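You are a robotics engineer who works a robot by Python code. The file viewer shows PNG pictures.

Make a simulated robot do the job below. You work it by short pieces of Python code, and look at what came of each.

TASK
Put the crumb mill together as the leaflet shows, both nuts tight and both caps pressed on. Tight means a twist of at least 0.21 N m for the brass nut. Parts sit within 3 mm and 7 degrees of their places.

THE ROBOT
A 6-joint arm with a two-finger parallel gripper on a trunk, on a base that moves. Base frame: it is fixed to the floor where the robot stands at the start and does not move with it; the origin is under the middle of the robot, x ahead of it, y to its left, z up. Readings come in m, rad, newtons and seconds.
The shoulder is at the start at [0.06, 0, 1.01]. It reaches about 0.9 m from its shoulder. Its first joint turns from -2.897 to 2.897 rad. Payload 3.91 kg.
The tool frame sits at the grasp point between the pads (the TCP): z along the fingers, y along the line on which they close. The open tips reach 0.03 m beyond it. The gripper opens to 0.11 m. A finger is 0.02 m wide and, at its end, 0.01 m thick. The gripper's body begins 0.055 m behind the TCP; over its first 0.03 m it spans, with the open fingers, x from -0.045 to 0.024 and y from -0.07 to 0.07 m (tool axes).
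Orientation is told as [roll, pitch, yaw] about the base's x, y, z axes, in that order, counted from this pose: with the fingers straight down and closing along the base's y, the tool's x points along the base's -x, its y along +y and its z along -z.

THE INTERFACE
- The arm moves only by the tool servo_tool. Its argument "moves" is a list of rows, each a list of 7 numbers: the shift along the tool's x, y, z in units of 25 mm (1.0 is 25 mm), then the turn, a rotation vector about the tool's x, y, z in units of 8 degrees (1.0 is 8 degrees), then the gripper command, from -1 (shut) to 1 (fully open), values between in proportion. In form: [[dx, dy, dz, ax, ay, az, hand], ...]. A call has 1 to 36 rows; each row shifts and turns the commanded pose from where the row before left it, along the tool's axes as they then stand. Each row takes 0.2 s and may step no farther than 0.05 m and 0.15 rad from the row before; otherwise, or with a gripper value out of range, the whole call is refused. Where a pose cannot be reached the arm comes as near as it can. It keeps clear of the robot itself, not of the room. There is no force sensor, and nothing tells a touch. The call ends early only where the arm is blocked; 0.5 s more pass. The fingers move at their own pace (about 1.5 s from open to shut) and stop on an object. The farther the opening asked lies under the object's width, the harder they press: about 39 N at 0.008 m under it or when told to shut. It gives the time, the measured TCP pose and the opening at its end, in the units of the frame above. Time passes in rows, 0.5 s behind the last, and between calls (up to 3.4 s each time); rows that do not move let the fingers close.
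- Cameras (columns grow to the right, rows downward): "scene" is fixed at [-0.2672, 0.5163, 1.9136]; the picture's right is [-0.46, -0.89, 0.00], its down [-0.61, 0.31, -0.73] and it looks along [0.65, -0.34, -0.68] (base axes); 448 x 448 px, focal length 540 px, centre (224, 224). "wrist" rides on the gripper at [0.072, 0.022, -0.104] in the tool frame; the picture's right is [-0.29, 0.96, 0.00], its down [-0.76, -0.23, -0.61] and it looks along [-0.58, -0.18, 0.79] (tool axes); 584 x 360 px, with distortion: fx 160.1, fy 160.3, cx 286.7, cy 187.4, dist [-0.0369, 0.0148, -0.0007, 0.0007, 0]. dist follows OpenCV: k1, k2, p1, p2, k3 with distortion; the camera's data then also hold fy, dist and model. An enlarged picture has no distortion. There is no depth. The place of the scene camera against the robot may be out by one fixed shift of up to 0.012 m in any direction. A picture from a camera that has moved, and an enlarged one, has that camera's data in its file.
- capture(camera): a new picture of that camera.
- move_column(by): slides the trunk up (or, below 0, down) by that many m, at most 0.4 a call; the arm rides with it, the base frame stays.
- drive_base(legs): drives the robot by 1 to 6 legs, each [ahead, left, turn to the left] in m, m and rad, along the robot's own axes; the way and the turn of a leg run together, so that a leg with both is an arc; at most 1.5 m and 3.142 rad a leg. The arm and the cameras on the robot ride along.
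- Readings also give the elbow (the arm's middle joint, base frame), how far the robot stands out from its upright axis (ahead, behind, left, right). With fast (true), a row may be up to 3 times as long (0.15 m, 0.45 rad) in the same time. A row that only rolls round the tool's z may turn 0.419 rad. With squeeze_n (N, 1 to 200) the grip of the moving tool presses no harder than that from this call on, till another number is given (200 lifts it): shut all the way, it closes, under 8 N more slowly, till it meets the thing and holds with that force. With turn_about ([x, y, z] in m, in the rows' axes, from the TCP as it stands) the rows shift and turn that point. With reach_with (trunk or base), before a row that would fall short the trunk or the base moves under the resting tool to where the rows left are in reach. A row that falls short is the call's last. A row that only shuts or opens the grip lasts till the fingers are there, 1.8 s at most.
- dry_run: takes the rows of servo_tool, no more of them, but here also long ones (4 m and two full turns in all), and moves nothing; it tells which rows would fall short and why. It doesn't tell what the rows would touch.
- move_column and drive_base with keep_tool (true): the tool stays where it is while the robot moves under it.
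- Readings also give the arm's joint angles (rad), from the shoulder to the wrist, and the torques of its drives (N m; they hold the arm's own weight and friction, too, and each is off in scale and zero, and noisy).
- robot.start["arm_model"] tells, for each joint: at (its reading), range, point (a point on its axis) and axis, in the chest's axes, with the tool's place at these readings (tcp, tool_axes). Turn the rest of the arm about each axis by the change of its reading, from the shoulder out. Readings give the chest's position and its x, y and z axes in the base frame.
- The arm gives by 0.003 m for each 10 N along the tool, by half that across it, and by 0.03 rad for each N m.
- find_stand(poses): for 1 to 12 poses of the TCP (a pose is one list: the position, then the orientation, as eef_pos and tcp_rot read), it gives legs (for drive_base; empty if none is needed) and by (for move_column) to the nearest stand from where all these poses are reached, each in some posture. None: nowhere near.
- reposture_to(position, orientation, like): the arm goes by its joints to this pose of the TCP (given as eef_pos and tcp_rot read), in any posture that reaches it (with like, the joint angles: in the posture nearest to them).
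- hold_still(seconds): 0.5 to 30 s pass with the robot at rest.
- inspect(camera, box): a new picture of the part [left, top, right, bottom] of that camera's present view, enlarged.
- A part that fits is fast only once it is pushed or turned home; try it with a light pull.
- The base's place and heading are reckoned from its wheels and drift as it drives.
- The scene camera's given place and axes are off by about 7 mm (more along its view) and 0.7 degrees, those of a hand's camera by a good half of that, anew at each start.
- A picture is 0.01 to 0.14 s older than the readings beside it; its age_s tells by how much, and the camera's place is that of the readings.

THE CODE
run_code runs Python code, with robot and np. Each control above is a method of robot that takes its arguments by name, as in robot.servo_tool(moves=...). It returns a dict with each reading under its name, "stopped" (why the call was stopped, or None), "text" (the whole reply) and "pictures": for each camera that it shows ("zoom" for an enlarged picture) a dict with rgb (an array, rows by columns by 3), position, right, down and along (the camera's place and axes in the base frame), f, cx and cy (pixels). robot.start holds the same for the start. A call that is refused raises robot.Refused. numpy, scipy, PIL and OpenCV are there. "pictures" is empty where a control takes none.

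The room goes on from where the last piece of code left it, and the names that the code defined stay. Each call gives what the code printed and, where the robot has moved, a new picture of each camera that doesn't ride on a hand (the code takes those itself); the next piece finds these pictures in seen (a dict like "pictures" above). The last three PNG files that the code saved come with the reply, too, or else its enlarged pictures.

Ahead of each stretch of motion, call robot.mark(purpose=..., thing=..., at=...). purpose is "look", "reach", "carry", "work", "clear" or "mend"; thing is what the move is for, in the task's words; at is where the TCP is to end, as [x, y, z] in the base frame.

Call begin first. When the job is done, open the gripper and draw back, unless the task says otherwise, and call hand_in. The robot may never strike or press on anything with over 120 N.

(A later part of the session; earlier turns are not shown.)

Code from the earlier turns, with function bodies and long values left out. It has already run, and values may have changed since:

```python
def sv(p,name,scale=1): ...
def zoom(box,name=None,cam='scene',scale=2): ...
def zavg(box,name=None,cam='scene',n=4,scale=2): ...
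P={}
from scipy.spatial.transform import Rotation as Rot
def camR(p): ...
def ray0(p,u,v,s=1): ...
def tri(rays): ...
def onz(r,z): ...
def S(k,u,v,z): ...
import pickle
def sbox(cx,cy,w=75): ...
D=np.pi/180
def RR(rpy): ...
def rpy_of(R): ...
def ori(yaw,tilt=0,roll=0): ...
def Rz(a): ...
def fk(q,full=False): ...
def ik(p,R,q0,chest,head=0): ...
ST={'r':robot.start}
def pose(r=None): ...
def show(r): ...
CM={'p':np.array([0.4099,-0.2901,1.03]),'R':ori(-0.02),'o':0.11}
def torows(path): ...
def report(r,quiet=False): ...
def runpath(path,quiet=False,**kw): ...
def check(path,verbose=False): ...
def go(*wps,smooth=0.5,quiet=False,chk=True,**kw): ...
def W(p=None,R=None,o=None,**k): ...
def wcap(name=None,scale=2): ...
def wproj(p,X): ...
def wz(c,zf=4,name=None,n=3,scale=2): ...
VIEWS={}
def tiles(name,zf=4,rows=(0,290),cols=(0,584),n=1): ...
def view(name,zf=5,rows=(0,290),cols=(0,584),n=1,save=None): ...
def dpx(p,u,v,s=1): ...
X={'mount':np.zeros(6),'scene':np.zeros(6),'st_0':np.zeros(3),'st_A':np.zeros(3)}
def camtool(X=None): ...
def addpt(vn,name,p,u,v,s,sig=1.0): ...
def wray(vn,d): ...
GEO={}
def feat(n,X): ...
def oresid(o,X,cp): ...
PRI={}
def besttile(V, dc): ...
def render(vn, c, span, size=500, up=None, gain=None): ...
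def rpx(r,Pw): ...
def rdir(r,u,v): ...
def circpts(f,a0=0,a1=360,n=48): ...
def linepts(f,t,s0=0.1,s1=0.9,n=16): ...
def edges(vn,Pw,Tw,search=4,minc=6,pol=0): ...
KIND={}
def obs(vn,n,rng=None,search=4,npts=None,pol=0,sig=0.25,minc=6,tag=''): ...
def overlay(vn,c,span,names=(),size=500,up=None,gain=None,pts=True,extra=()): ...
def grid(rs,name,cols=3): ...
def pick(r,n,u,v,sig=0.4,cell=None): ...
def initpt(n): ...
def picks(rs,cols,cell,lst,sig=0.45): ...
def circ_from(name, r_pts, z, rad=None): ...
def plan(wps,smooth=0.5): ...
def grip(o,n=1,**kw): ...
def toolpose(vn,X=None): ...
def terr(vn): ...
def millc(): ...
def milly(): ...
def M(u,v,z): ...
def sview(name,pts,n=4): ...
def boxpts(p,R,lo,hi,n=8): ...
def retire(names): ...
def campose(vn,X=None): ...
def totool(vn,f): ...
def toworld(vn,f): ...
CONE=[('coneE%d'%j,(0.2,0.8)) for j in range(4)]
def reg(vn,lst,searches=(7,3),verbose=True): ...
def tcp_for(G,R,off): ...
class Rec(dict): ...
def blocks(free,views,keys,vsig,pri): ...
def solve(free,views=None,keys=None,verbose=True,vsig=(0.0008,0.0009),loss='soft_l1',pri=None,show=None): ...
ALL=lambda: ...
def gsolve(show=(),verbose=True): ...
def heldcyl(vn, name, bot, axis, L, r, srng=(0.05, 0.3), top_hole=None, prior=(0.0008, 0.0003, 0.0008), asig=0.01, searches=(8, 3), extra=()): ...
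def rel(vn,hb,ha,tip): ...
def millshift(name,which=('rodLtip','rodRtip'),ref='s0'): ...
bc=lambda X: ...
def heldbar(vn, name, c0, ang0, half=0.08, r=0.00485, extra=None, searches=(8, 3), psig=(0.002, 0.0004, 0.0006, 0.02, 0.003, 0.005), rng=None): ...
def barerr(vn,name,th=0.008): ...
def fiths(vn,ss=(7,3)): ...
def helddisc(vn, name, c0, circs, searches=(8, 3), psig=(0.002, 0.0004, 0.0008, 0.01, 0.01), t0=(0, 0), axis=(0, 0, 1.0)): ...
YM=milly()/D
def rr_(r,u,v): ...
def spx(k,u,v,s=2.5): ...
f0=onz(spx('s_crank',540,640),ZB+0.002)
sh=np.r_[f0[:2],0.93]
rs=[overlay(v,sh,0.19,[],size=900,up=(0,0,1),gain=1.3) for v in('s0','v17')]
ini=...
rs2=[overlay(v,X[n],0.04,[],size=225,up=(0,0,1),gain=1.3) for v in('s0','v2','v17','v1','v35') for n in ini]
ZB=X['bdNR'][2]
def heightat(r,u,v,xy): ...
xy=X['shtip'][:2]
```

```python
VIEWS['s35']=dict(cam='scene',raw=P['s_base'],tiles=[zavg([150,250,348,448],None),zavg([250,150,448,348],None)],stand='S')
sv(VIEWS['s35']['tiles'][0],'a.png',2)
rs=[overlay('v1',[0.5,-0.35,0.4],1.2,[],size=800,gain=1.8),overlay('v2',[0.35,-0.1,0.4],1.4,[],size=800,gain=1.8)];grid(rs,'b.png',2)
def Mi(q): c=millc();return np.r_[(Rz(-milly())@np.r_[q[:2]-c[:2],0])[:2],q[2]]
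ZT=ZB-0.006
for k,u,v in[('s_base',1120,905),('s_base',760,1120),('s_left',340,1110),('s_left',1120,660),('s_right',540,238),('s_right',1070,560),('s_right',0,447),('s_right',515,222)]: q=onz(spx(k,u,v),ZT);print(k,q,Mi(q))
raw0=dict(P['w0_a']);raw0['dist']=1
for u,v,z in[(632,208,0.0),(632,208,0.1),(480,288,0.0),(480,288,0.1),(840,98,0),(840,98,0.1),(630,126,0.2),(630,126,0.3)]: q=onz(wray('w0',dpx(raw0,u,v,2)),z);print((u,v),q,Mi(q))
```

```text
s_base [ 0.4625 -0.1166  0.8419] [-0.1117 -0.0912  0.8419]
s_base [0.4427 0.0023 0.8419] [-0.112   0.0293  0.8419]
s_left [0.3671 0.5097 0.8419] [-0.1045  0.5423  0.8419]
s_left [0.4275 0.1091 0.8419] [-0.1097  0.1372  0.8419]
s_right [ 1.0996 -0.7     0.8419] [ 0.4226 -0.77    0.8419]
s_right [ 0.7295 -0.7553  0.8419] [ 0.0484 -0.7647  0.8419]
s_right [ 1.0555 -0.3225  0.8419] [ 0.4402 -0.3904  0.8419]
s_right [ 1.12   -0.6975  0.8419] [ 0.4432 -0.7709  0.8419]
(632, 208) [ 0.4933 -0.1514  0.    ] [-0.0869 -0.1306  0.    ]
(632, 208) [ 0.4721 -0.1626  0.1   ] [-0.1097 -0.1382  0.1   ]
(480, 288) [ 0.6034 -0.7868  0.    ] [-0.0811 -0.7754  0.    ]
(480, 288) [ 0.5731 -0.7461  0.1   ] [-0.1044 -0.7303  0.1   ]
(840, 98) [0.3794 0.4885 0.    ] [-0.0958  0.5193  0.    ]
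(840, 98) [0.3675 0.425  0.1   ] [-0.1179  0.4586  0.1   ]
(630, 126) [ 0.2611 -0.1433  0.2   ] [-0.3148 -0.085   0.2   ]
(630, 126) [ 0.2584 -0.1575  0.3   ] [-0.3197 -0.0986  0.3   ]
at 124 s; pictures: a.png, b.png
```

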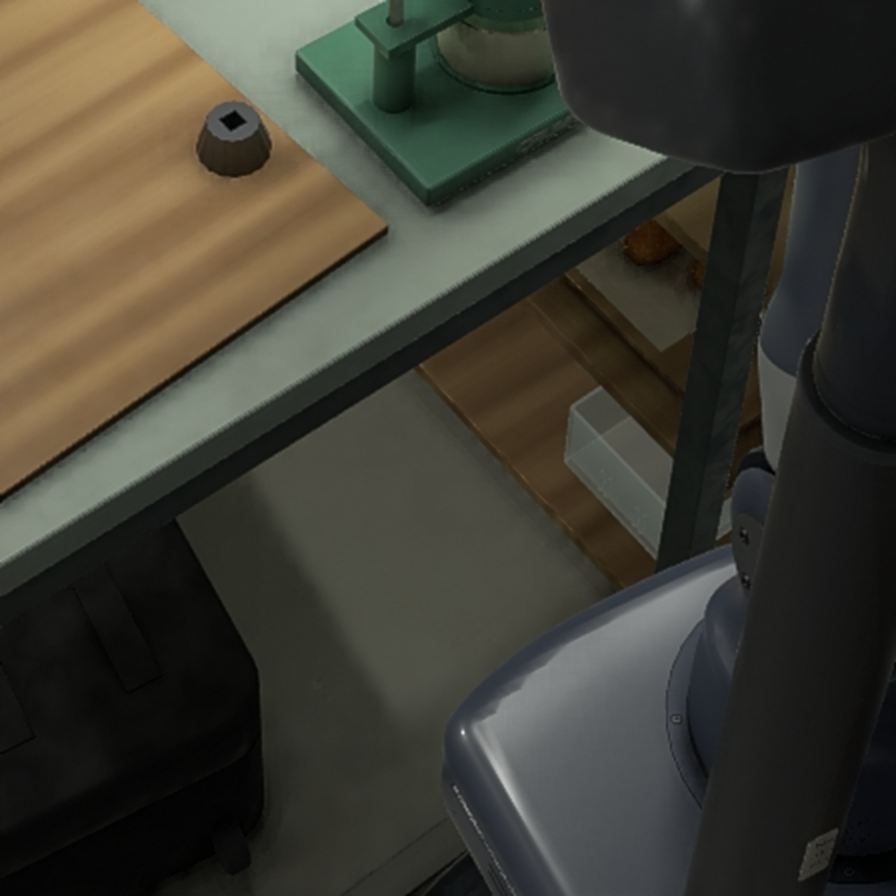

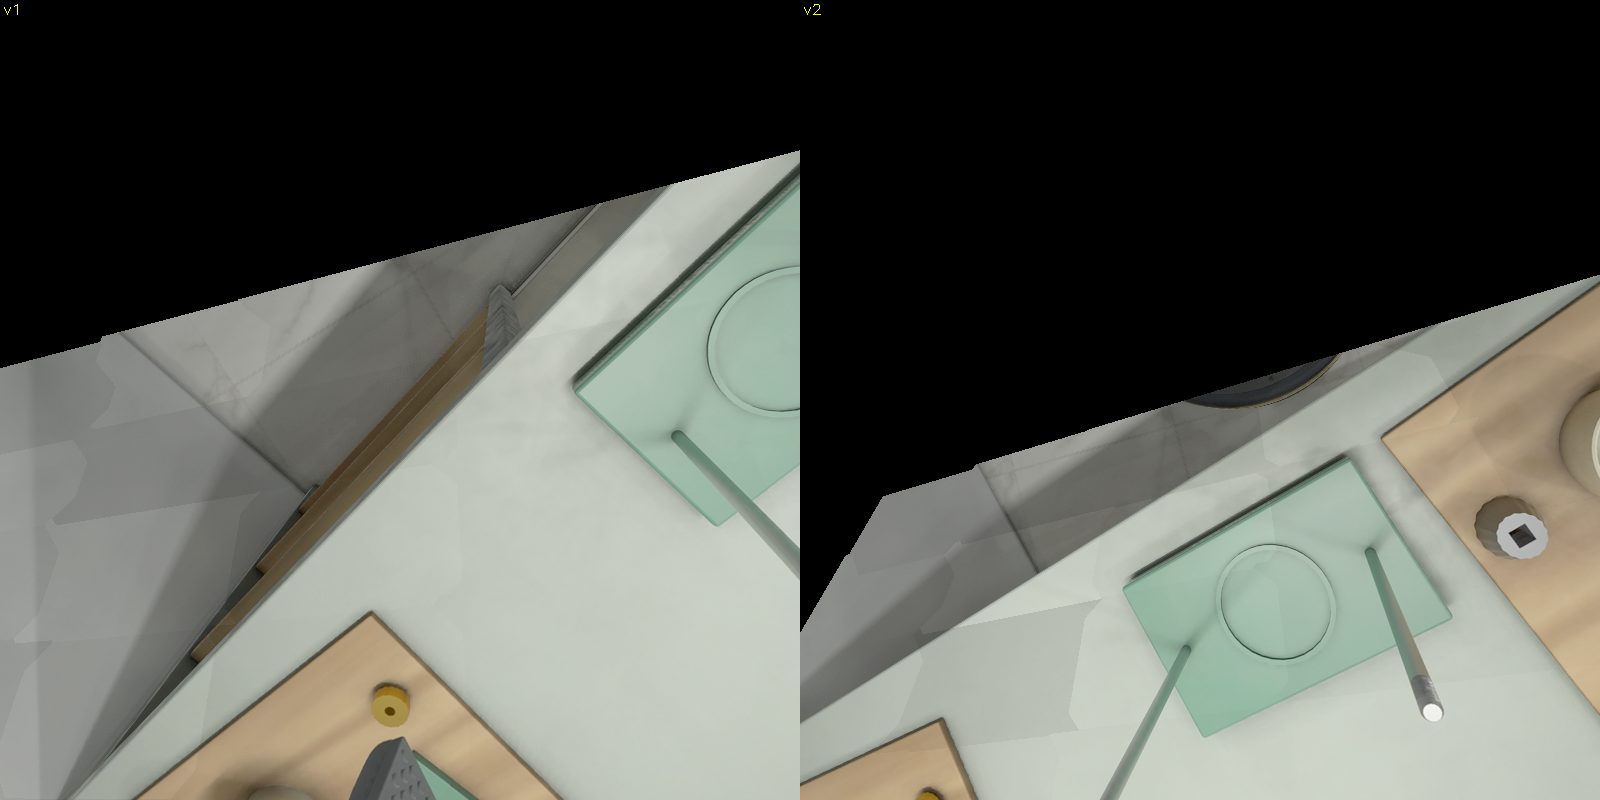

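```python
pickle.dump(dict(X=X),open('X.pkl','wb'))
tb=M(-0.41,-0.32,0);cur=np.array(ST['r']['chest position']);dd=tb-cur;print(tb,dd)
Rg=ori(5.6,20);G=np.r_[X['shtip'][:2],ZB+0.137];pg=tcp_for(G,Rg,[0,0,0.018]);print(pg)
q=ST['r']['joint angles']
for ch in([tb[0],tb[1],1.08],):
    for p,R in[(pg,Rg),(pg+[0,0,0.05],Rg),(pg+[-0.02,0,0.08],Rg)]: print(ik(p,R,q,np.array(ch)))
for p,R in[(M(-0.006,0,1.07),ori(9.3,20)),(M(0,0,1.13),ori(9.3,-23)),(M(0,0,0.985),ori(9.3,-23)),(np.r_[X['red'][:2],0.885],ori(14,-23)),(np.r_[feat('cone',X)[:2],0.885],ori(11,-23))]: print(ik(p,R,q,np.array([0.1,0.02,1.08])))
```

```text
[ 0.2052 -0.3906  0.    ] [ 0.106  -0.4109 -0.9211]
[ 0.9702 -0.5825  1.0018]
(array([ 0.3033,  1.2169,  0.    ,  0.3839,  0.1427,  1.2208, -0.4285]), 7.495489142876307e-13)
(array([ 0.3033,  1.2019,  0.    ,  0.2651,  0.1373,  1.3534, -0.4091]), 4.5940322375004504e-08)
(array([ 0.3125,  1.0939,  0.    ,  0.3866,  0.1407,  1.3414, -0.4203]), 1.5810609946769763e-08)
(array([ 0.1261,  0.194 ,  0.    ,  1.8523,  0.1412,  0.7647, -0.3742]), 3.2035145691323905e-12)
(array([ 0.0329,  0.5154,  0.    ,  1.2457, -0.0773,  1.7745, -0.1959]), 1.3166580021426512e-08)
(array([ 0.0328,  0.6947,  0.    ,  1.4417, -0.0768,  1.4004, -0.1671]), 6.864652303726627e-13)
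(array([-0.5754,  1.2047,  0.    ,  0.7875,  0.1276,  1.5315,  0.3011]), 1.2772518334059296e-08)
(array([-0.3193,  0.9362,  0.    ,  1.3648,  0.0527,  1.2395,  0.0999]), 9.318374424979673e-15)
at 124 s; pictures: none, as the robot has not moved
```

```python
def rebase(r,stand=None):
    # after the base or trunk moved, the commanded pose rides along
    r0=ST['r'];c0,c1=np.array(r0['chest position']),np.array(r['chest position'])
    h=lambda r:np.arctan2(r['chest axes'][0][1],r['chest axes'][0][0]);Q=Rz(h(r)-h(r0))
    CM['p']=Q@(CM['p']-c0)+c1;CM['R']=Q@CM['R'];report(r);print(r['robot x, y, heading'],r['trunk travel left (down, up)'])
    if stand:
        X['st_'+stand]=X['st_'+ST.get('stand','A')].copy();X['cmdoff_'+stand]=np.zeros(3);ST['stand']=stand
tb=M(-0.407,-0.35,0);dd=tb-cur;print(dd)
robot.mark(purpose='reach',thing='shaft',at=list(pg))
rebase(robot.move_column(by=0.18))
rebase(robot.drive_base(legs=[[float(dd[0]),float(dd[1]),0]]),'B')
v=view('v36',zf=5,rows=(0,270),cols=(60,584),save='a.png')
rs=[overlay('v36',X[n],0.08,[n],size=400,gain=1.3) for n in('nutN','barB','barC','rodRtip','rodLtip','grip')];grid(rs,'b.png',3)
```

```text
[ 0.1138 -0.44   -0.9211]
#47 t 126.7  cmd [ 0.5593 -0.0064  1.1913] err mm [ 0.8 -1.4  1.5] deg [-0.12  0.04  0.12] open 0.0796 
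   q [0.07, 0.269, 0.0, 1.389, -0.002, 1.482, -0.236] tq [0.47, -12.25, 0.32, -7.48, -0.19, 0.17, -0.18] chest [0.1006, 0.0217, 1.0989]
[0.1012, 0.0229, -0.002] [-0.54, 0.05]
#48 t 129.4  cmd [ 0.6697 -0.4521  1.1918] err mm [-0.1  1.2  1.7] deg [-0.13  0.09  0.03] open 0.0796 
   q [0.07, 0.269, 0.0, 1.389, 0.0, 1.482, -0.236] tq [-0.25, -12.22, 0.45, -7.45, -0.29, -0.04, -0.1] chest [0.2111, -0.422, 1.0994]
[0.21, -0.421, 0.001] [-0.539, 0.051]
at 129 s; pictures: scene, a.png, b.png
```

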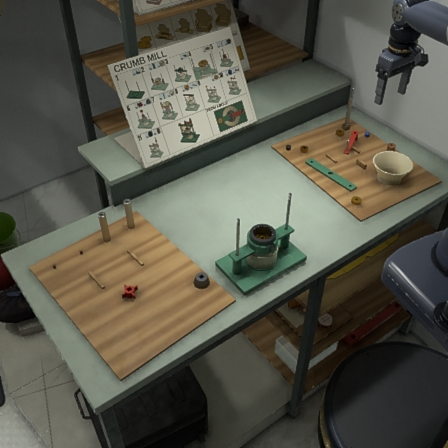

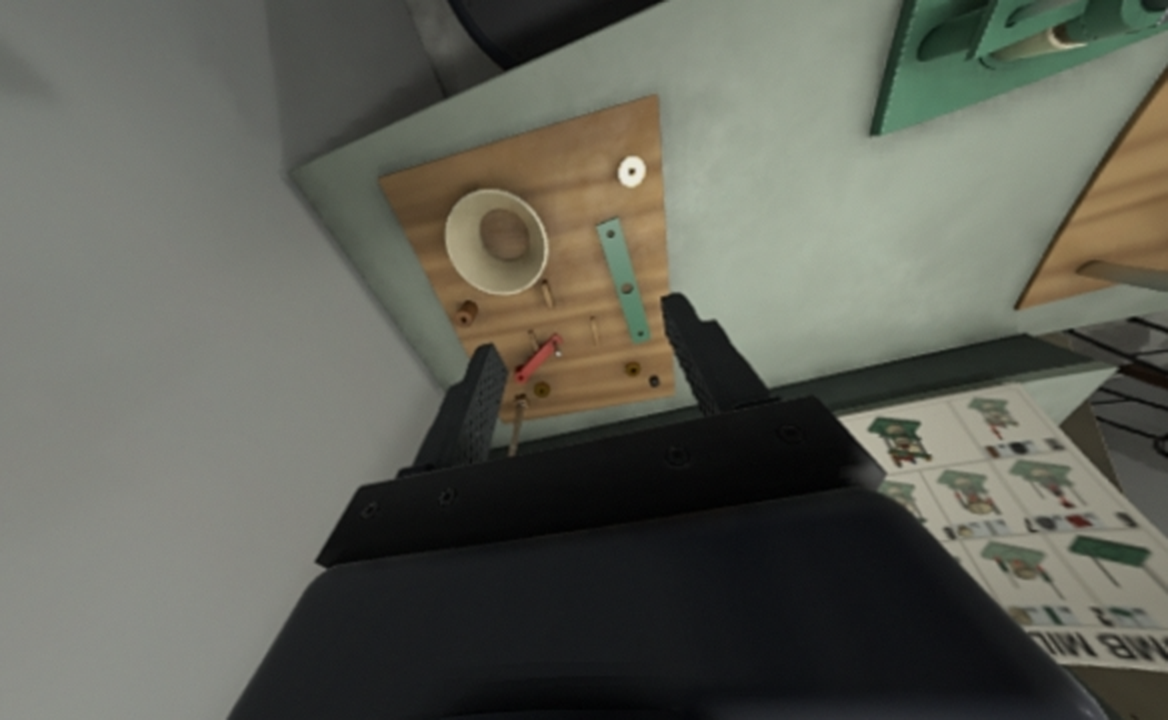

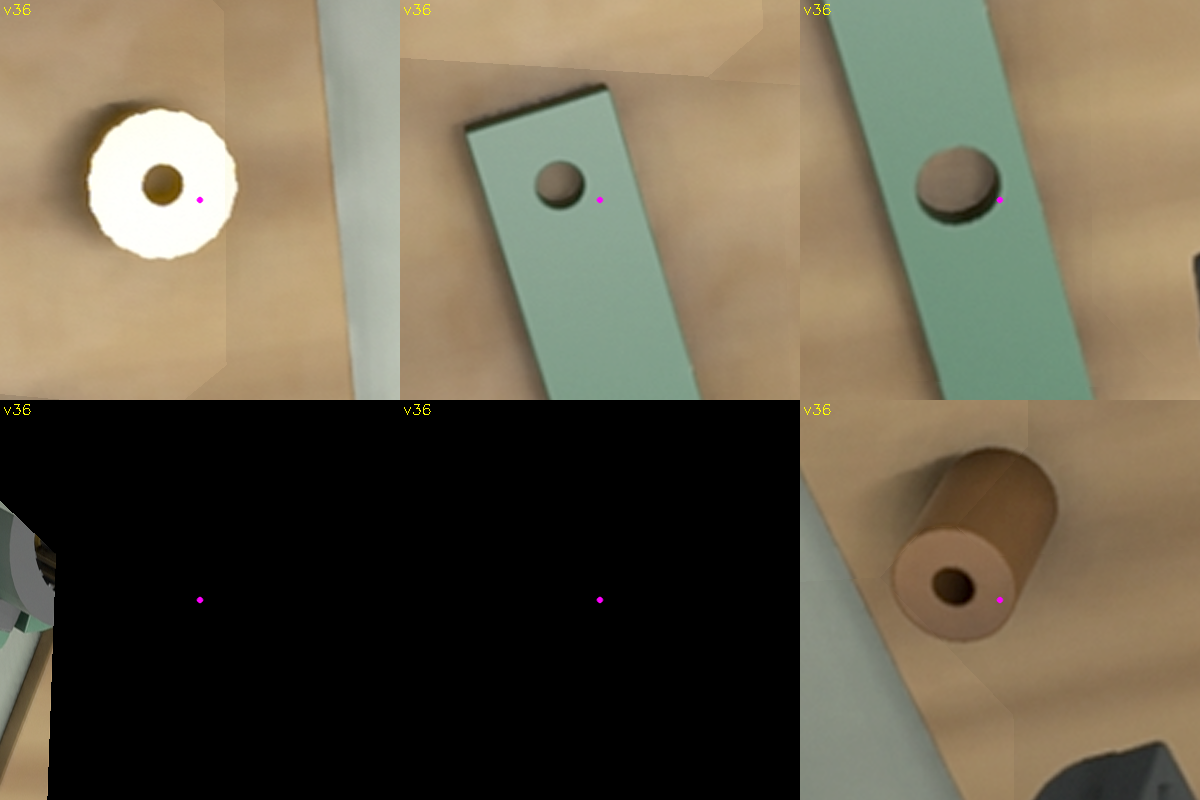

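```python
def stq(st=None):
    s=X['st_'+(st or ST['stand'])];return Rz(s[2]),np.array([0.56,0,0]),np.array([s[0],s[1],0])
def o2w(p,st=None): Q,c,s=stq(st);return Q@(np.array(p)-c)+c+s
def w2o(p,st=None): Q,c,s=stq(st);return Q.T@(np.array(p)-c-s)+c
def cp(): return o2w(CM['p'])
def cR(): return stq()[0]@CM['R']
def W(p=None,R=None,o=None,**k):
    d=dict(k)
    if p is not None:d['p']=w2o(np.array(p,float))
    if R is not None:d['R']=stq()[0].T@R
    if o is not None:d['o']=o
    return d
def terr(vn,pr=True):
    p,R=toolpose(vn);V=VIEWS[vn];e=p-o2w(V['p'],V['stand']);er=Rot.from_matrix(R@(stq(V['stand'])[0]@V['R']).T).as_rotvec()
    if pr: print(vn,'tool',p,'-cmd mm',(e*1000).round(2),'deg',(er/D).round(2))
    return e
def mark(purpose,thing,at): robot.mark(purpose=purpose,thing=thing,at=[float(x) for x in w2o(at)])
picks(rs,3,400,[('nutN',163,185),('barB',560,185),('barC',958,185),('grip',953,587)],sig=0.5)
X['vw_v36']=np.zeros(6);solve(['st_B'],pri={})
nm=['barA','bush','nutF','pin','chub','bdFR','rbNL','tube1']
rs=[overlay('v36',X[n],0.04,[n],size=400,gain=1.3) for n in nm];grid(rs,'a.png',4)
o=millshift('s36')
grid([overlay('s36',M(0,0,0.95),0.24,['rodL','rodR','rg2O','hsO'],size=800,gain=1.3)],'b.png',1)
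```

```text
st_B [1.25 7.1  5.72] +- [0.74 0.3  1.53]
cost 1.6 n 15 bad: {}
rodLtip shift in scene picture mm [ 0.02 -0.03] cc 0.987
rodRtip shift in scene picture mm [ 0.01 -0.01] cc 0.991
at 129 s; pictures: a.png, b.png
```

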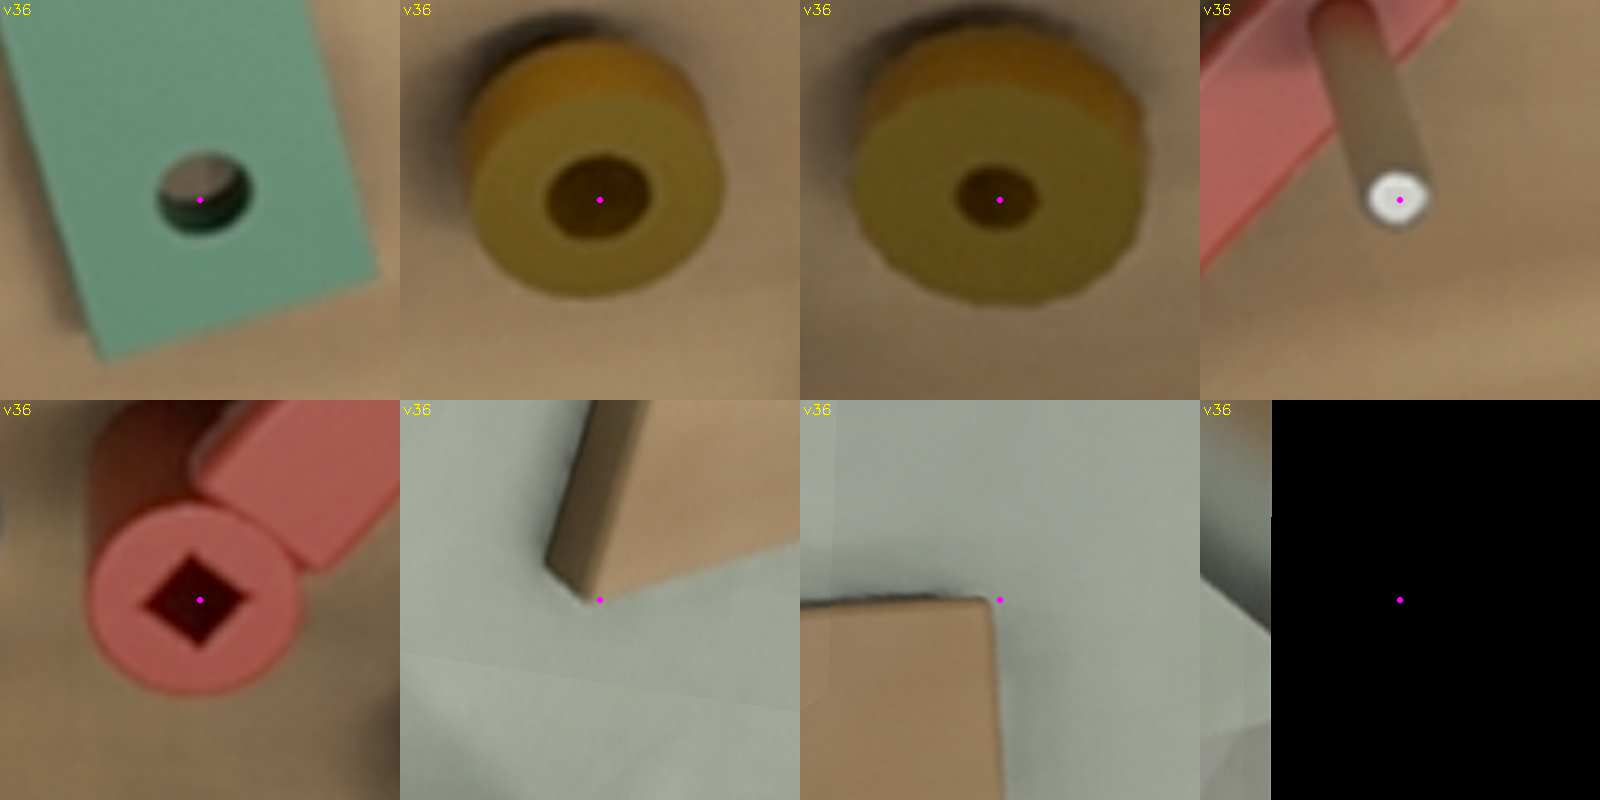

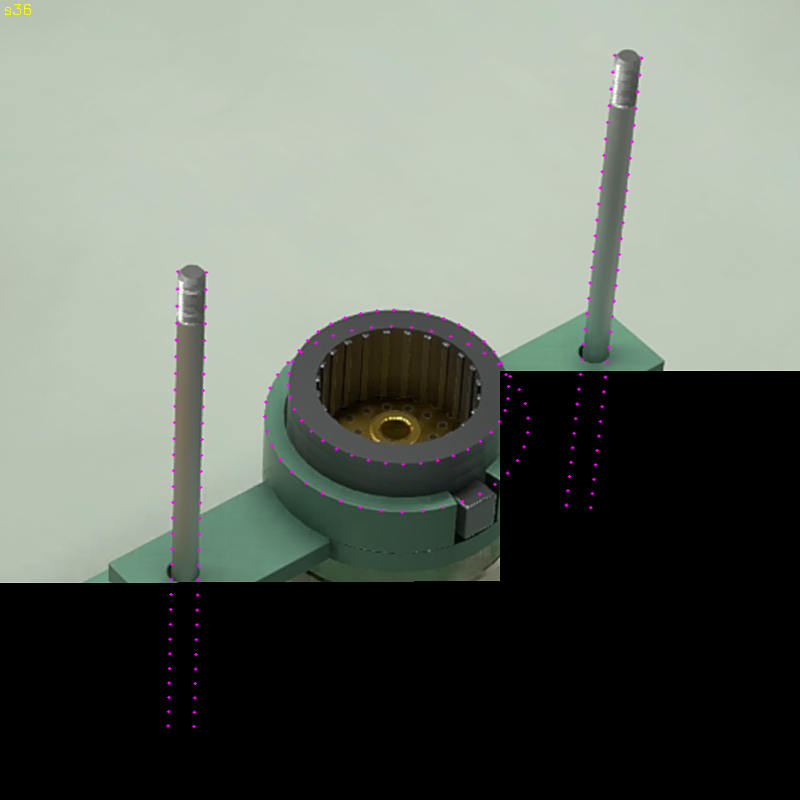

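```python
picks(rs,4,400,[('barA',205,194),('bush',599,197),('nutF',997,197),('pin',1397,197),('chub',196,601)],sig=0.4)
picks(rs,4,400,[('bdFR',593,605),('rbNL',988,599)],sig=1.0)
obs('v36','tube1S',(0.1,0.5),search=4,sig=0.5)
PRI['bar']=lambda X:np.r_[X['barA'][2]-X['barC'][2],X['barB'][2]-X['barC'][2],(X['barA']+X['barB'])[:2]/2-X['barC'][:2],X['nutF'][2]-X['nutN'][2]]/0.0001
_=gsolve(list(ini)+['shtip','st_B','nutN','bdNR']);ZB=X['bdNR'][2];print(np.linalg.norm(X['barA']-X['barB']))
G=np.r_[X['shtip'][:2],X['shtip'][2]-0.022];pg=tcp_for(G,Rg,[0,0,0.018]);pre=pg-Rg[:,2]*0.047
go(W(pre-Rg[:,2]*0.04+[-0.03,0.01,0],Rg,o=0.036),W(pre,v=0.1))
v=view('v37',zf=6,rows=(20,250),cols=(170,470),save='a.png');terr('v37')
X['shr']=np.array([0.005]);KIND['shS']='line';GEO['shS']=lambda X:np.r_[X['shtip']-[0,0,0.084],X['shtip']-[0,0,0.038],X['shr']]
rs=[overlay('v37',X['shtip']-[0,0,0.04],0.09,['shS','shtip'],size=800,up=(0,0,1),gain=1.3)]+[overlay('v37',X['chub'],0.2,['chub','nutF','pin'],size=800,gain=1.3)];grid(rs,'b.png',2)
```

```text
nutN [ 637.99 -375.06  863.65] +- [0.59 0.66 0.7 ]
bdNR [474.1  109.82 847.7 ] +- [0.57 0.56 0.81]
barA [ 860.4  -364.4   856.51] +- [0.71 0.65 0.68]
barC [ 782.81 -383.5   856.49] +- [0.65 0.66 0.68]
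barB [ 705.3  -402.59  856.5 ] +- [0.62 0.69 0.68]
bush [ 926.04 -377.37  865.66] +- [0.77 0.67 0.71]
nutF [ 952.82 -538.97  863.66] +- [0.87 0.84 0.7 ]
grip [ 787.49 -621.2   886.6 ] +- [0.84 0.97 0.81]
pin [ 851.17 -491.68  905.5 ] +- [0.76 0.78 0.69]
chub [ 907.44 -564.84  878.71] +- [0.88 0.88 0.77]
shtip [ 976.12 -581.65 1007.02] +- [1.84 1.77 1.19]
st_B [0.83 6.39 6.09] +- [0.9  1.35 1.13]
cost 261.9 n 3247 bad: {('v11', 'rodRtip'): 2.0}
0.15973097837654737
rows 14 ik err 0.0 max dq 0.09 qmin [ 0.08  0.28  0.    0.61  0.    1.11 -0.42] qmax [ 0.28  1.06  0.    1.39  0.14  1.46 -0.24]
#49 t 132.7  cmd [ 0.9496 -0.5926  1.0461] err mm [1.1 0.6 1.7] deg [-0.29  0.26 -0.13] open 0.0362 
   q [0.276, 1.058, 0.0, 0.611, 0.133, 1.152, -0.405] tq [0.43, -25.5, 0.5, -8.09, -0.08, -0.38, -0.19] chest [0.2116, -0.4215, 1.0991]
v37 tool [ 0.9542 -0.5834  1.0479] -cmd mm [0.23 0.41 1.81] deg [-0.18  0.23 -0.11]
at 133 s; pictures: scene, a.png, b.png
```

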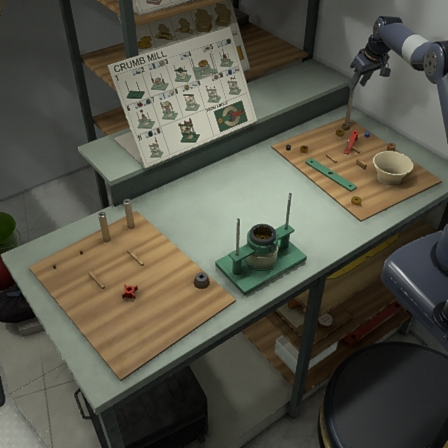

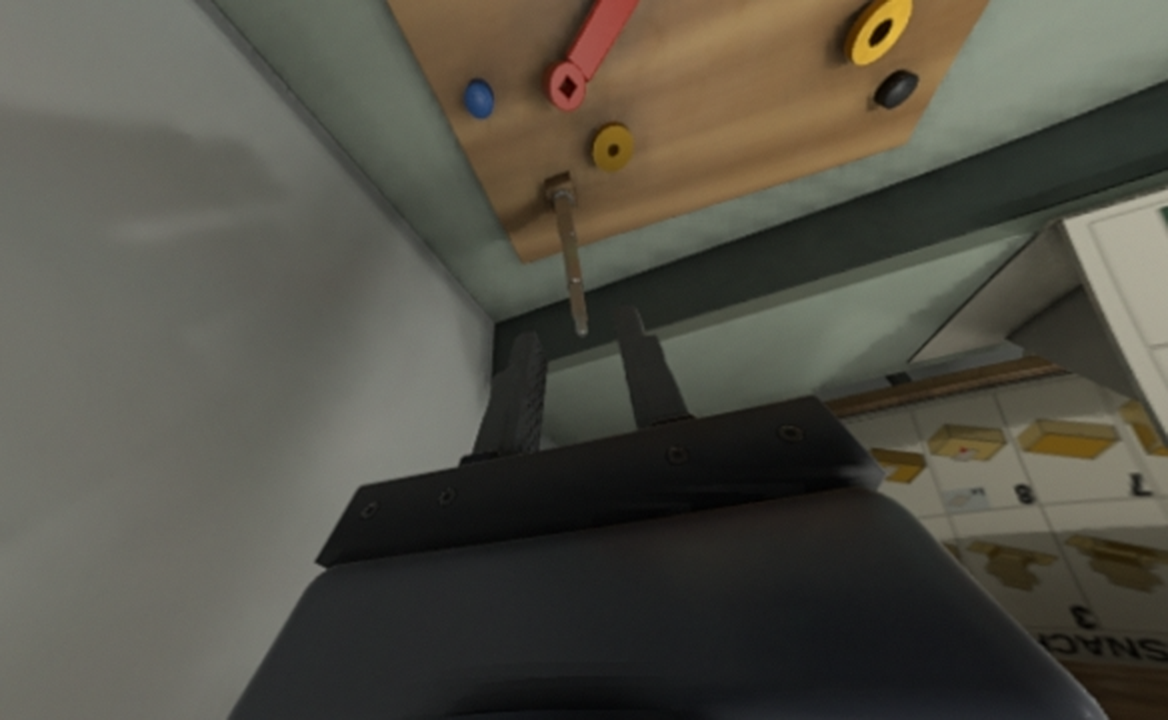

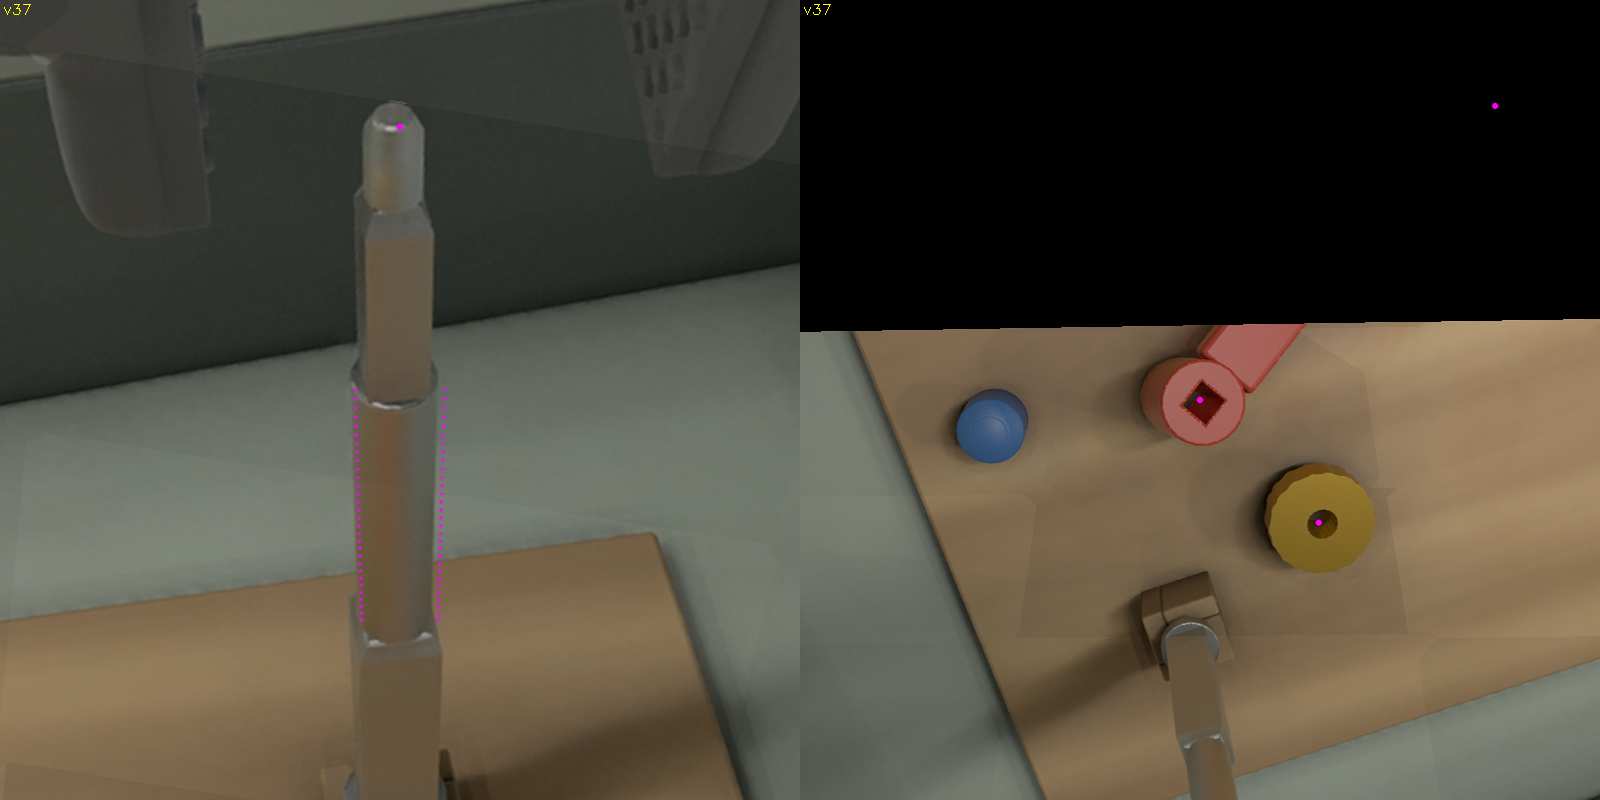

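```python
picks(rs,2,800,[('shtip',393,113),('chub',1203,403),('nutF',1322,524)],sig=0.5)
X['vw_v37']=np.zeros(6)
solve(['vw_v37','shtip','chub','nutF'],verbose=False)
obs('v37','shS',(0.1,0.8),search=4,sig=0.5,minc=3)
_=gsolve(['shtip','st_B','nutF','chub','shr','vw_v37']);terr('v37')
st=X['shtip']
for (a,b,h) in [((362,657),(442,651),0.087),((366,238),(434,234),0.0125)]:
    A=onz(rr_(rs[0],*a),st[2]-h);B=onz(rr_(rs[0],*b),st[2]-h);print(A-st,B-st,np.linalg.norm(A-B),np.arctan2((B-A)[0],-(B-A)[1])/D)
for a in[(362,657),(442,651),(366,238),(434,234),(366,399),(432,393)]:
    o,d=rr_(rs[0],*a);n=Rz(5.6*D)@[1,0,0];half=0.0055 if a[1]>600 else 0.0035;q=o+d*((st-o)@n-half)/(d@n);print(a,(Rz(-5.6*D)@(q-st)*1000).round(2))
```

```text
nutF [ 952.66 -538.9   863.85] +- [0.8  0.77 0.67]
chub [ 907.64 -564.94  878.71] +- [0.79 0.79 0.71]
shtip [ 976.69 -581.73 1007.38] +- [1.07 0.83 0.76]
st_B [0.58 6.02 5.7 ] +- [0.84 1.03 1.14]
shr [4.86] +- [0.05]
vw_v37 [-0.05 -0.06 -0.45 -0.27  0.13 -0.17] +- [0.56 0.57 0.54 0.77 0.77 0.79]
cost 265.0 n 3299 bad: {('v11', 'rodRtip'): 2.0}
v37 tool [ 0.9537 -0.584   1.0474] -cmd mm [0.16 0.31 1.35] deg [-0.2   0.24 -0.12]
[-0.0053  0.0046 -0.087 ] [-0.005  -0.0059 -0.087 ] 0.010490778965496949 1.437528051157327
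[-0.004   0.003  -0.0125] [-0.0039 -0.0038 -0.0125] 0.0067908725290934495 1.2197576558893612
(362, 657) [ -5.5    5.2  -85.94]
(442, 651) [ -5.5   -5.36 -87.14]
(366, 238) [ -3.5    3.33 -12.7 ]
(434, 234) [ -3.5   -3.55 -13.21]
(366, 399) [ -3.5    3.68 -37.2 ]
(432, 393) [ -3.5   -3.69 -37.55]
at 133 s; pictures: none, as the robot has not moved
```

```python
G=np.r_[st[:2],st[2]-0.022];pg=tcp_for(G,Rg,[0,0,0.018])-terr('v37',False)*[1,1,0.6]
go(W(pg,Rg,v=0.06))
grip(0.0,squeeze_n=38)
v=view('v38',zf=6,rows=(60,230),cols=(235,345));terr('v38');campose('hv38')
t0=totool('v38',st);a0=toolpose('v38')[1].T@[0,0,1];print(t0,a0)
grid([overlay('hv38',t0-0.075*a0,0.15,[],size=900,gain=1.4,extra=[t0-np.outer([0,0.0374,0.087,0.137,0.159],a0)])],'b.png',1)
```

```text
rows 7 ik err 0.0 max dq 0.02 qmin [ 0.27  1.06  0.    0.56  0.14  1.1  -0.41] qmax [ 0.28  1.16  0.    0.61  0.14  1.14 -0.41]
#50 t 134.5  cmd [ 0.9665 -0.591   1.0015] err mm [1.1 0.2 2. ] deg [-0.29  0.26 -0.16] open 0.0362 
   q [0.267, 1.155, 0.0, 0.553, 0.131, 1.108, -0.4] tq [-0.14, -25.34, 0.54, -8.11, -0.14, -0.42, -0.06] chest [0.2117, -0.4216, 1.0991]
#51 t 135.4  cmd [ 0.9665 -0.591   1.0015] err mm [ 0.8 -0.   2. ] deg [-0.19  0.33 -0.06] open 0.0061 
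   q [0.267, 1.155, 0.0, 0.553, 0.131, 1.11, -0.401] tq [0.59, -25.69, 0.21, -8.48, -0.03, -0.29, -0.18] chest [0.2117, -0.4215, 1.0991]
v38 tool [ 0.9697 -0.5842  1.0041] -cmd mm [-0.67 -1.57  2.61] deg [-0.29  0.31 -0.15]
[-0.0079  0.0018 -0.0007] [-0.3365 -0.0044 -0.9417]
at 135 s; pictures: scene, b.png
```

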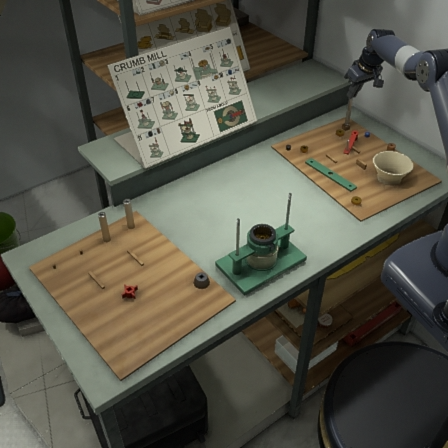

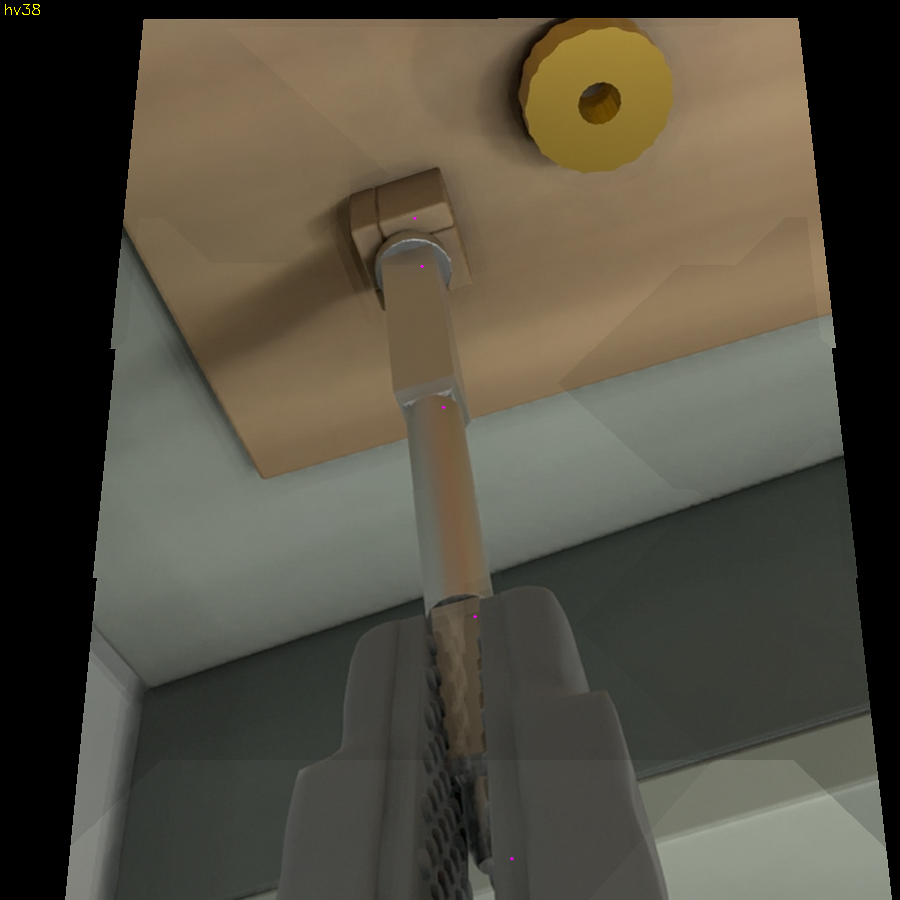

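```python
ha=a0.copy();ht=np.array([-0.0076,0,-0.0016]);ha[1]=0;ha/=np.linalg.norm(ha);hb=ht-0.1595*ha
Rp=ori(YM,20);hub=np.r_[X['hs'][:2],X['hs'][2]+0.012]
pp=tcp_for(hub+[0,0,0.012],Rp,hb);print(pp)
mark('carry','shaft',pp-[0,0,0.032])
p0=cp()
go(W(p0+[0,0,0.035],v=0.07),W(p0+[-0.05,0.05,0.115]),W(M(0.07,-0.08,1.14),Rp),W(pp+[0,0,0.035],v=0.14),W(pp,v=0.06))
v=view('v39',zf=6,rows=(20,240),cols=(170,440),save='a.png');terr('v39');campose('hv39')
sview('s39',[M(0,0,0.97),M(0,0,1.05)])
grid([overlay('hv39',hb+0.03*ha,0.09,[],size=700,gain=1.5,extra=[hb+np.outer([0,0.0195,0.0225,0.072],ha)]),overlay('v39',hub,0.25,['rodL','rodR','rg2O','sv2H'],size=700,gain=1.3)],'b.png',2)
grid([overlay('s39',hub+[0,0,0.03],0.11,['rg2O','sv2H'],size=700,gain=1.4)],'c.png',1)
```

```text
[ 0.5514 -0.0095  1.1036]
rows 30 ik err 0.0 max dq 0.11 qmin [-1.09  0.39  0.    0.53 -0.32  0.95 -0.41] qmax [0.27 1.16 0.   1.46 0.14 1.16 1.06]
#52 t 142.5  cmd [ 0.5507 -0.0155  1.1036] err mm [ 0.4 -1.9  1.9] deg [-0.15  0.27 -0.28] open 0.0061 
   q [-1.082, 0.48, 0.0, 1.424, -0.319, 1.049, 1.061] tq [0.66, -16.56, 0.36, -7.74, -0.47, -0.31, -0.24] chest [0.21, -0.421, 1.0989]
v39 tool [ 0.5519 -0.0097  1.1046] -cmd mm [ 0.52 -0.22  1.06] deg [-0.15  0.26 -0.29]
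at 143 s; pictures: scene, a.png, b.png, c.png
```

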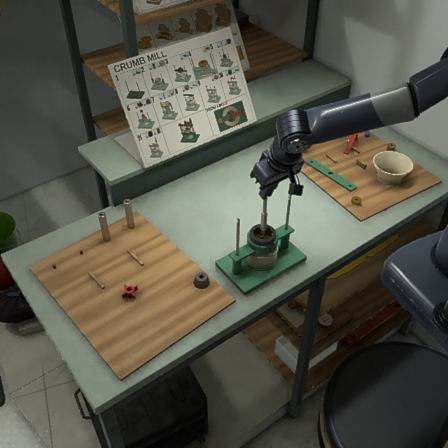

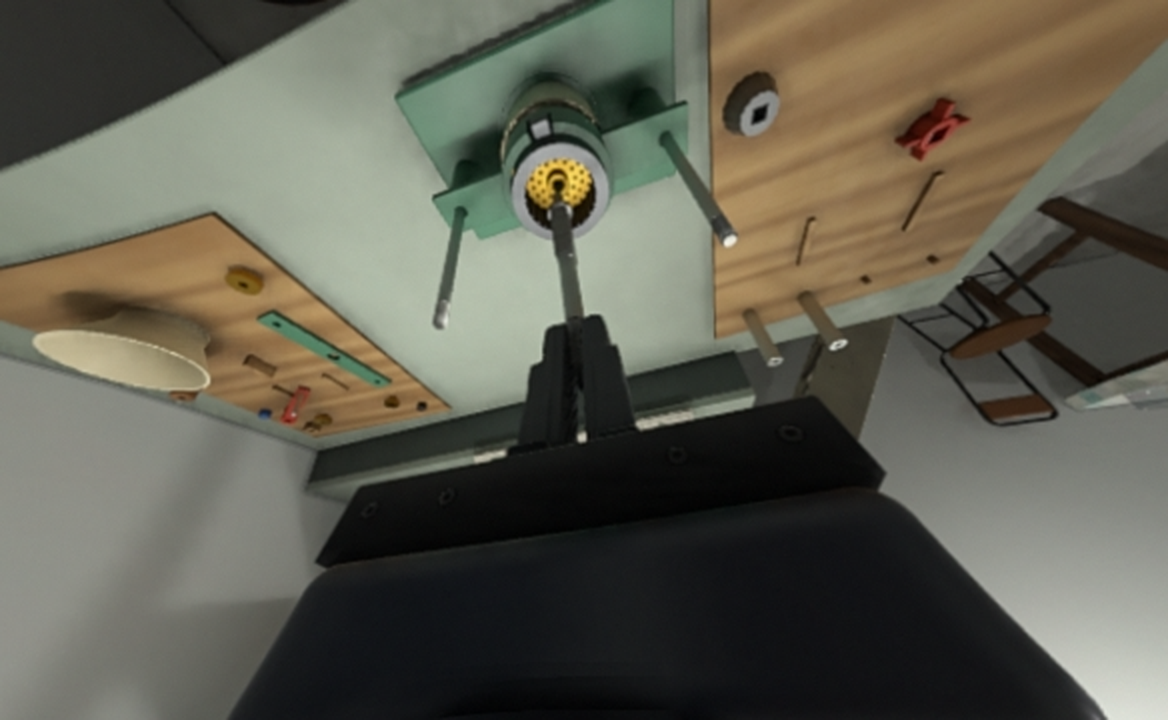

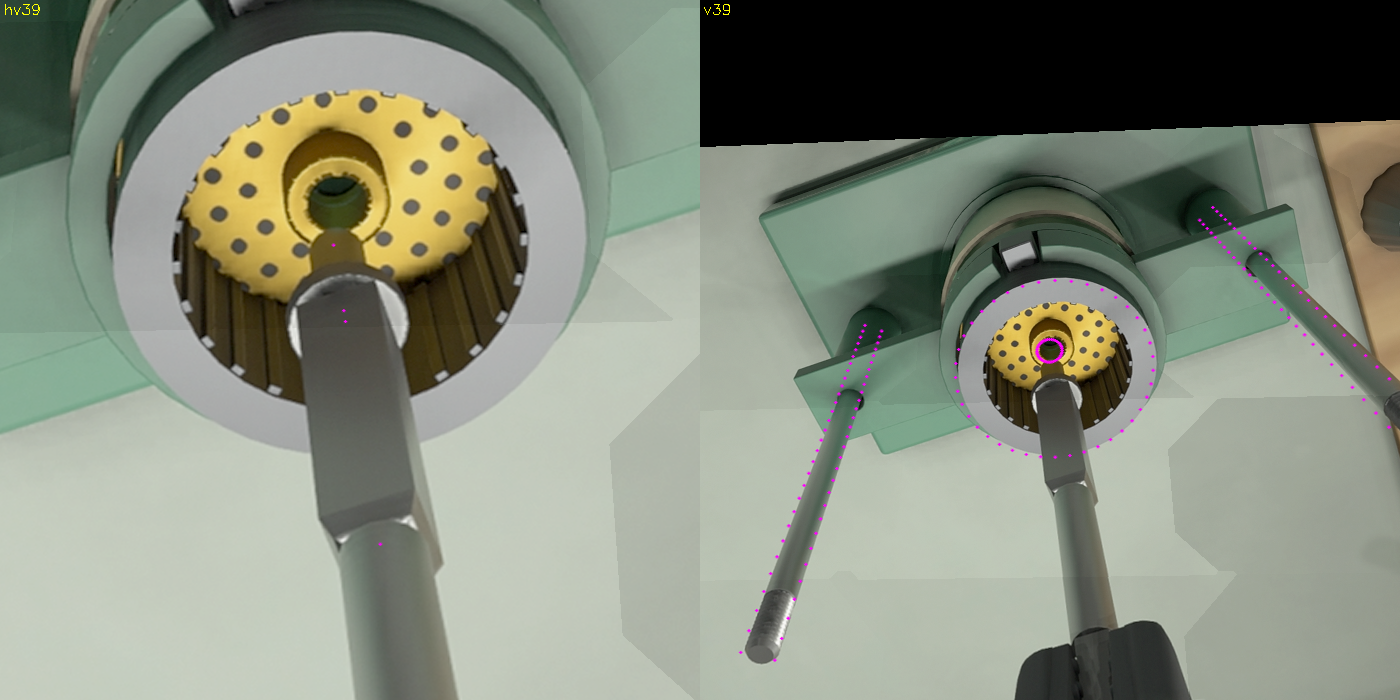

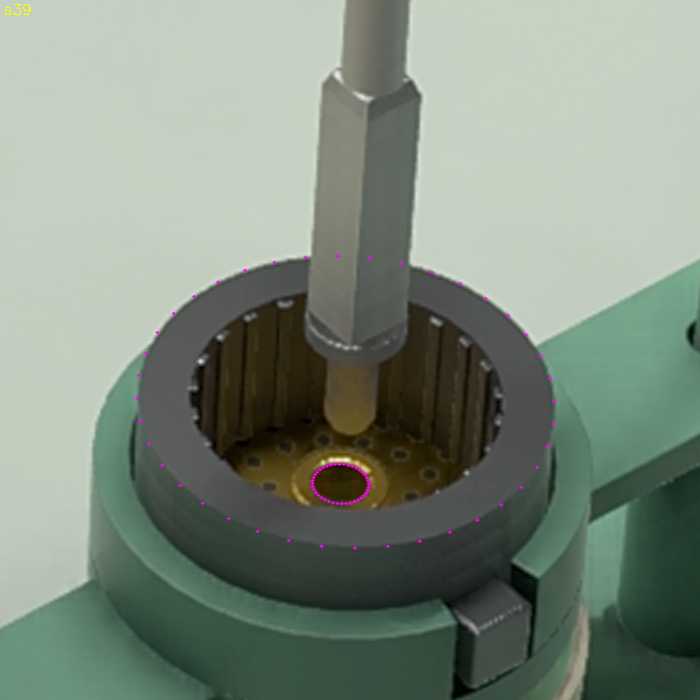

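```python
X['vw_v39']=np.zeros(6)
for s in(10,4,2.5):
    for it in [('rodL',(0.45,0.85),dict(sig=0.4,minc=4)),('rodR',(0.45,0.85),dict(sig=0.4,minc=4)),('rg2O',(40,330),dict(sig=0.4))]+[(c[0],c[1],dict(npts=6)) for c in CONE]: obs('v39',it[0],it[1],search=s,**it[2])
    solve(['vw_v39','st_B'],views=['v39','v36','v37'],pri={},verbose=s<3)
obs('s36','rg2O',(40,250),search=2,sig=0.35)
for vn in('v35','v39','s39'): obs(vn,'sv2H',search=3,npts=20,sig=0.5)
_=gsolve(['st_B','vw_v39','rg2','sv2','hs','rodLtip','rodRtip']);terr('v39')
def shaftmodel(name,b):
    X[name]=np.r_[b,0,0];ax=lambda X:(lambda a:a/np.linalg.norm(a))(np.r_[X[name][3:],1]);GEO[name+'A']=ax
    at=lambda X,h:X[name][:3]+h*ax(X)
    KIND[name+'C']='circ';GEO[name+'C']=lambda X:np.r_[at(X,0.0225),X['shc'][0],ax(X)]
    KIND[name+'F']='line';GEO[name+'F']=lambda X:np.r_[at(X,0.0),at(X,0.0195),X['shc'][1]]
    KIND[name+'R']='line';GEO[name+'R']=lambda X:np.r_[at(X,0.075),at(X,0.122),X['shr']]
    GEO[name+'T']=lambda X:at(X,0.1595)
X['shc']=np.array([0.0079,0.0039])
shaftmodel('Hsh',toworld('v39',hb)+[0,0.0005,0]);b0=X['Hsh'][:3].copy()
for s in(6,3):
    obs('v39','HshC',(60,300),search=s,sig=0.6,npts=24);obs('v39','HshF',(0.25,0.5),search=s,sig=0.6,npts=6,minc=4);obs('v39','HshR',(0.15,0.85),search=s,sig=0.5,minc=4)
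    obs('s39','HshF',(0.2,0.5),search=min(s,4),sig=0.5,npts=6,minc=3);obs('s39','HshR',(0.1,0.8),search=min(s,4),sig=0.4,minc=3)
    solve(['Hsh','shc'],pri={'z':lambda X:np.r_[(X['Hsh'][2]-b0[2])/0.0007,(X['shc']-[0.0079,0.0039])/0.0002]},verbose=s==3)
print('foot-hub',(X['Hsh'][:3]-X['sv2'])*1000,'foot-boss',(X['Hsh'][:3]-X['hs'])*1000,'tilt deg',X['Hsh'][3:]/D)
grid([overlay(v,hub+[0,0,0.05],0.12,['HshC','HshF','HshR','sv2H'],size=800,gain=1.4,up=(0,0,1)) for v in('v39','s39')],'b.png',2)
```

```text
vw_v39 [ 0.67 -0.87 -0.34 -0.93 -0.56 -0.27] +- [0.18 0.17 0.17 0.43 0.7  0.48]
st_B [0.61 6.04 5.64] +- [0.13 0.1  0.24]
cost 11.1 n 228 bad: {}
rodRtip [ 570.93  -87.53 1045.34] +- [0.38 0.35 0.5 ]
rodLtip [ 545.02   70.32 1045.51] +- [0.34 0.32 0.49]
hs [558.78  -8.41 924.13] +- [0.36 0.34 0.56]
sv2 [559.32  -8.62 936.16] +- [0.38 0.34 0.56]
rg2 [558.2   -7.97 956.1 ] +- [0.36 0.33 0.5 ]
st_B [1.17 5.59 5.45] +- [0.53 0.65 0.71]
vw_v39 [ 0.12 -0.48 -0.11 -1.12 -0.36  0.02] +- [0.47 0.62 0.24 0.54 0.71 0.63]
cost 325.1 n 3510 bad: {('v11', 'rodRtip'): 2.0, ('v35', 'sv2H'): 2.2, ('v39', 'sv2H'): 1.9}
v39 tool [ 0.5526 -0.0107  1.1046] -cmd mm [ 0.68 -0.78  1.  ] deg [-0.21  0.24 -0.29]
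Hsh [559.89  -9.86 949.65   0.23   0.96] +- [0.19 0.07 0.31 2.41 0.84]
shc [7.85 4.05] +- [0.07 0.06]
cost 25.4 n 107 bad: {('v39', 'HshF'): 3.1}
foot-hub [ 0.5655 -1.2353 13.4909] foot-boss [ 1.1096 -1.4466 25.5216] tilt deg [0.0133 0.0547]
at 143 s; pictures: b.png
```

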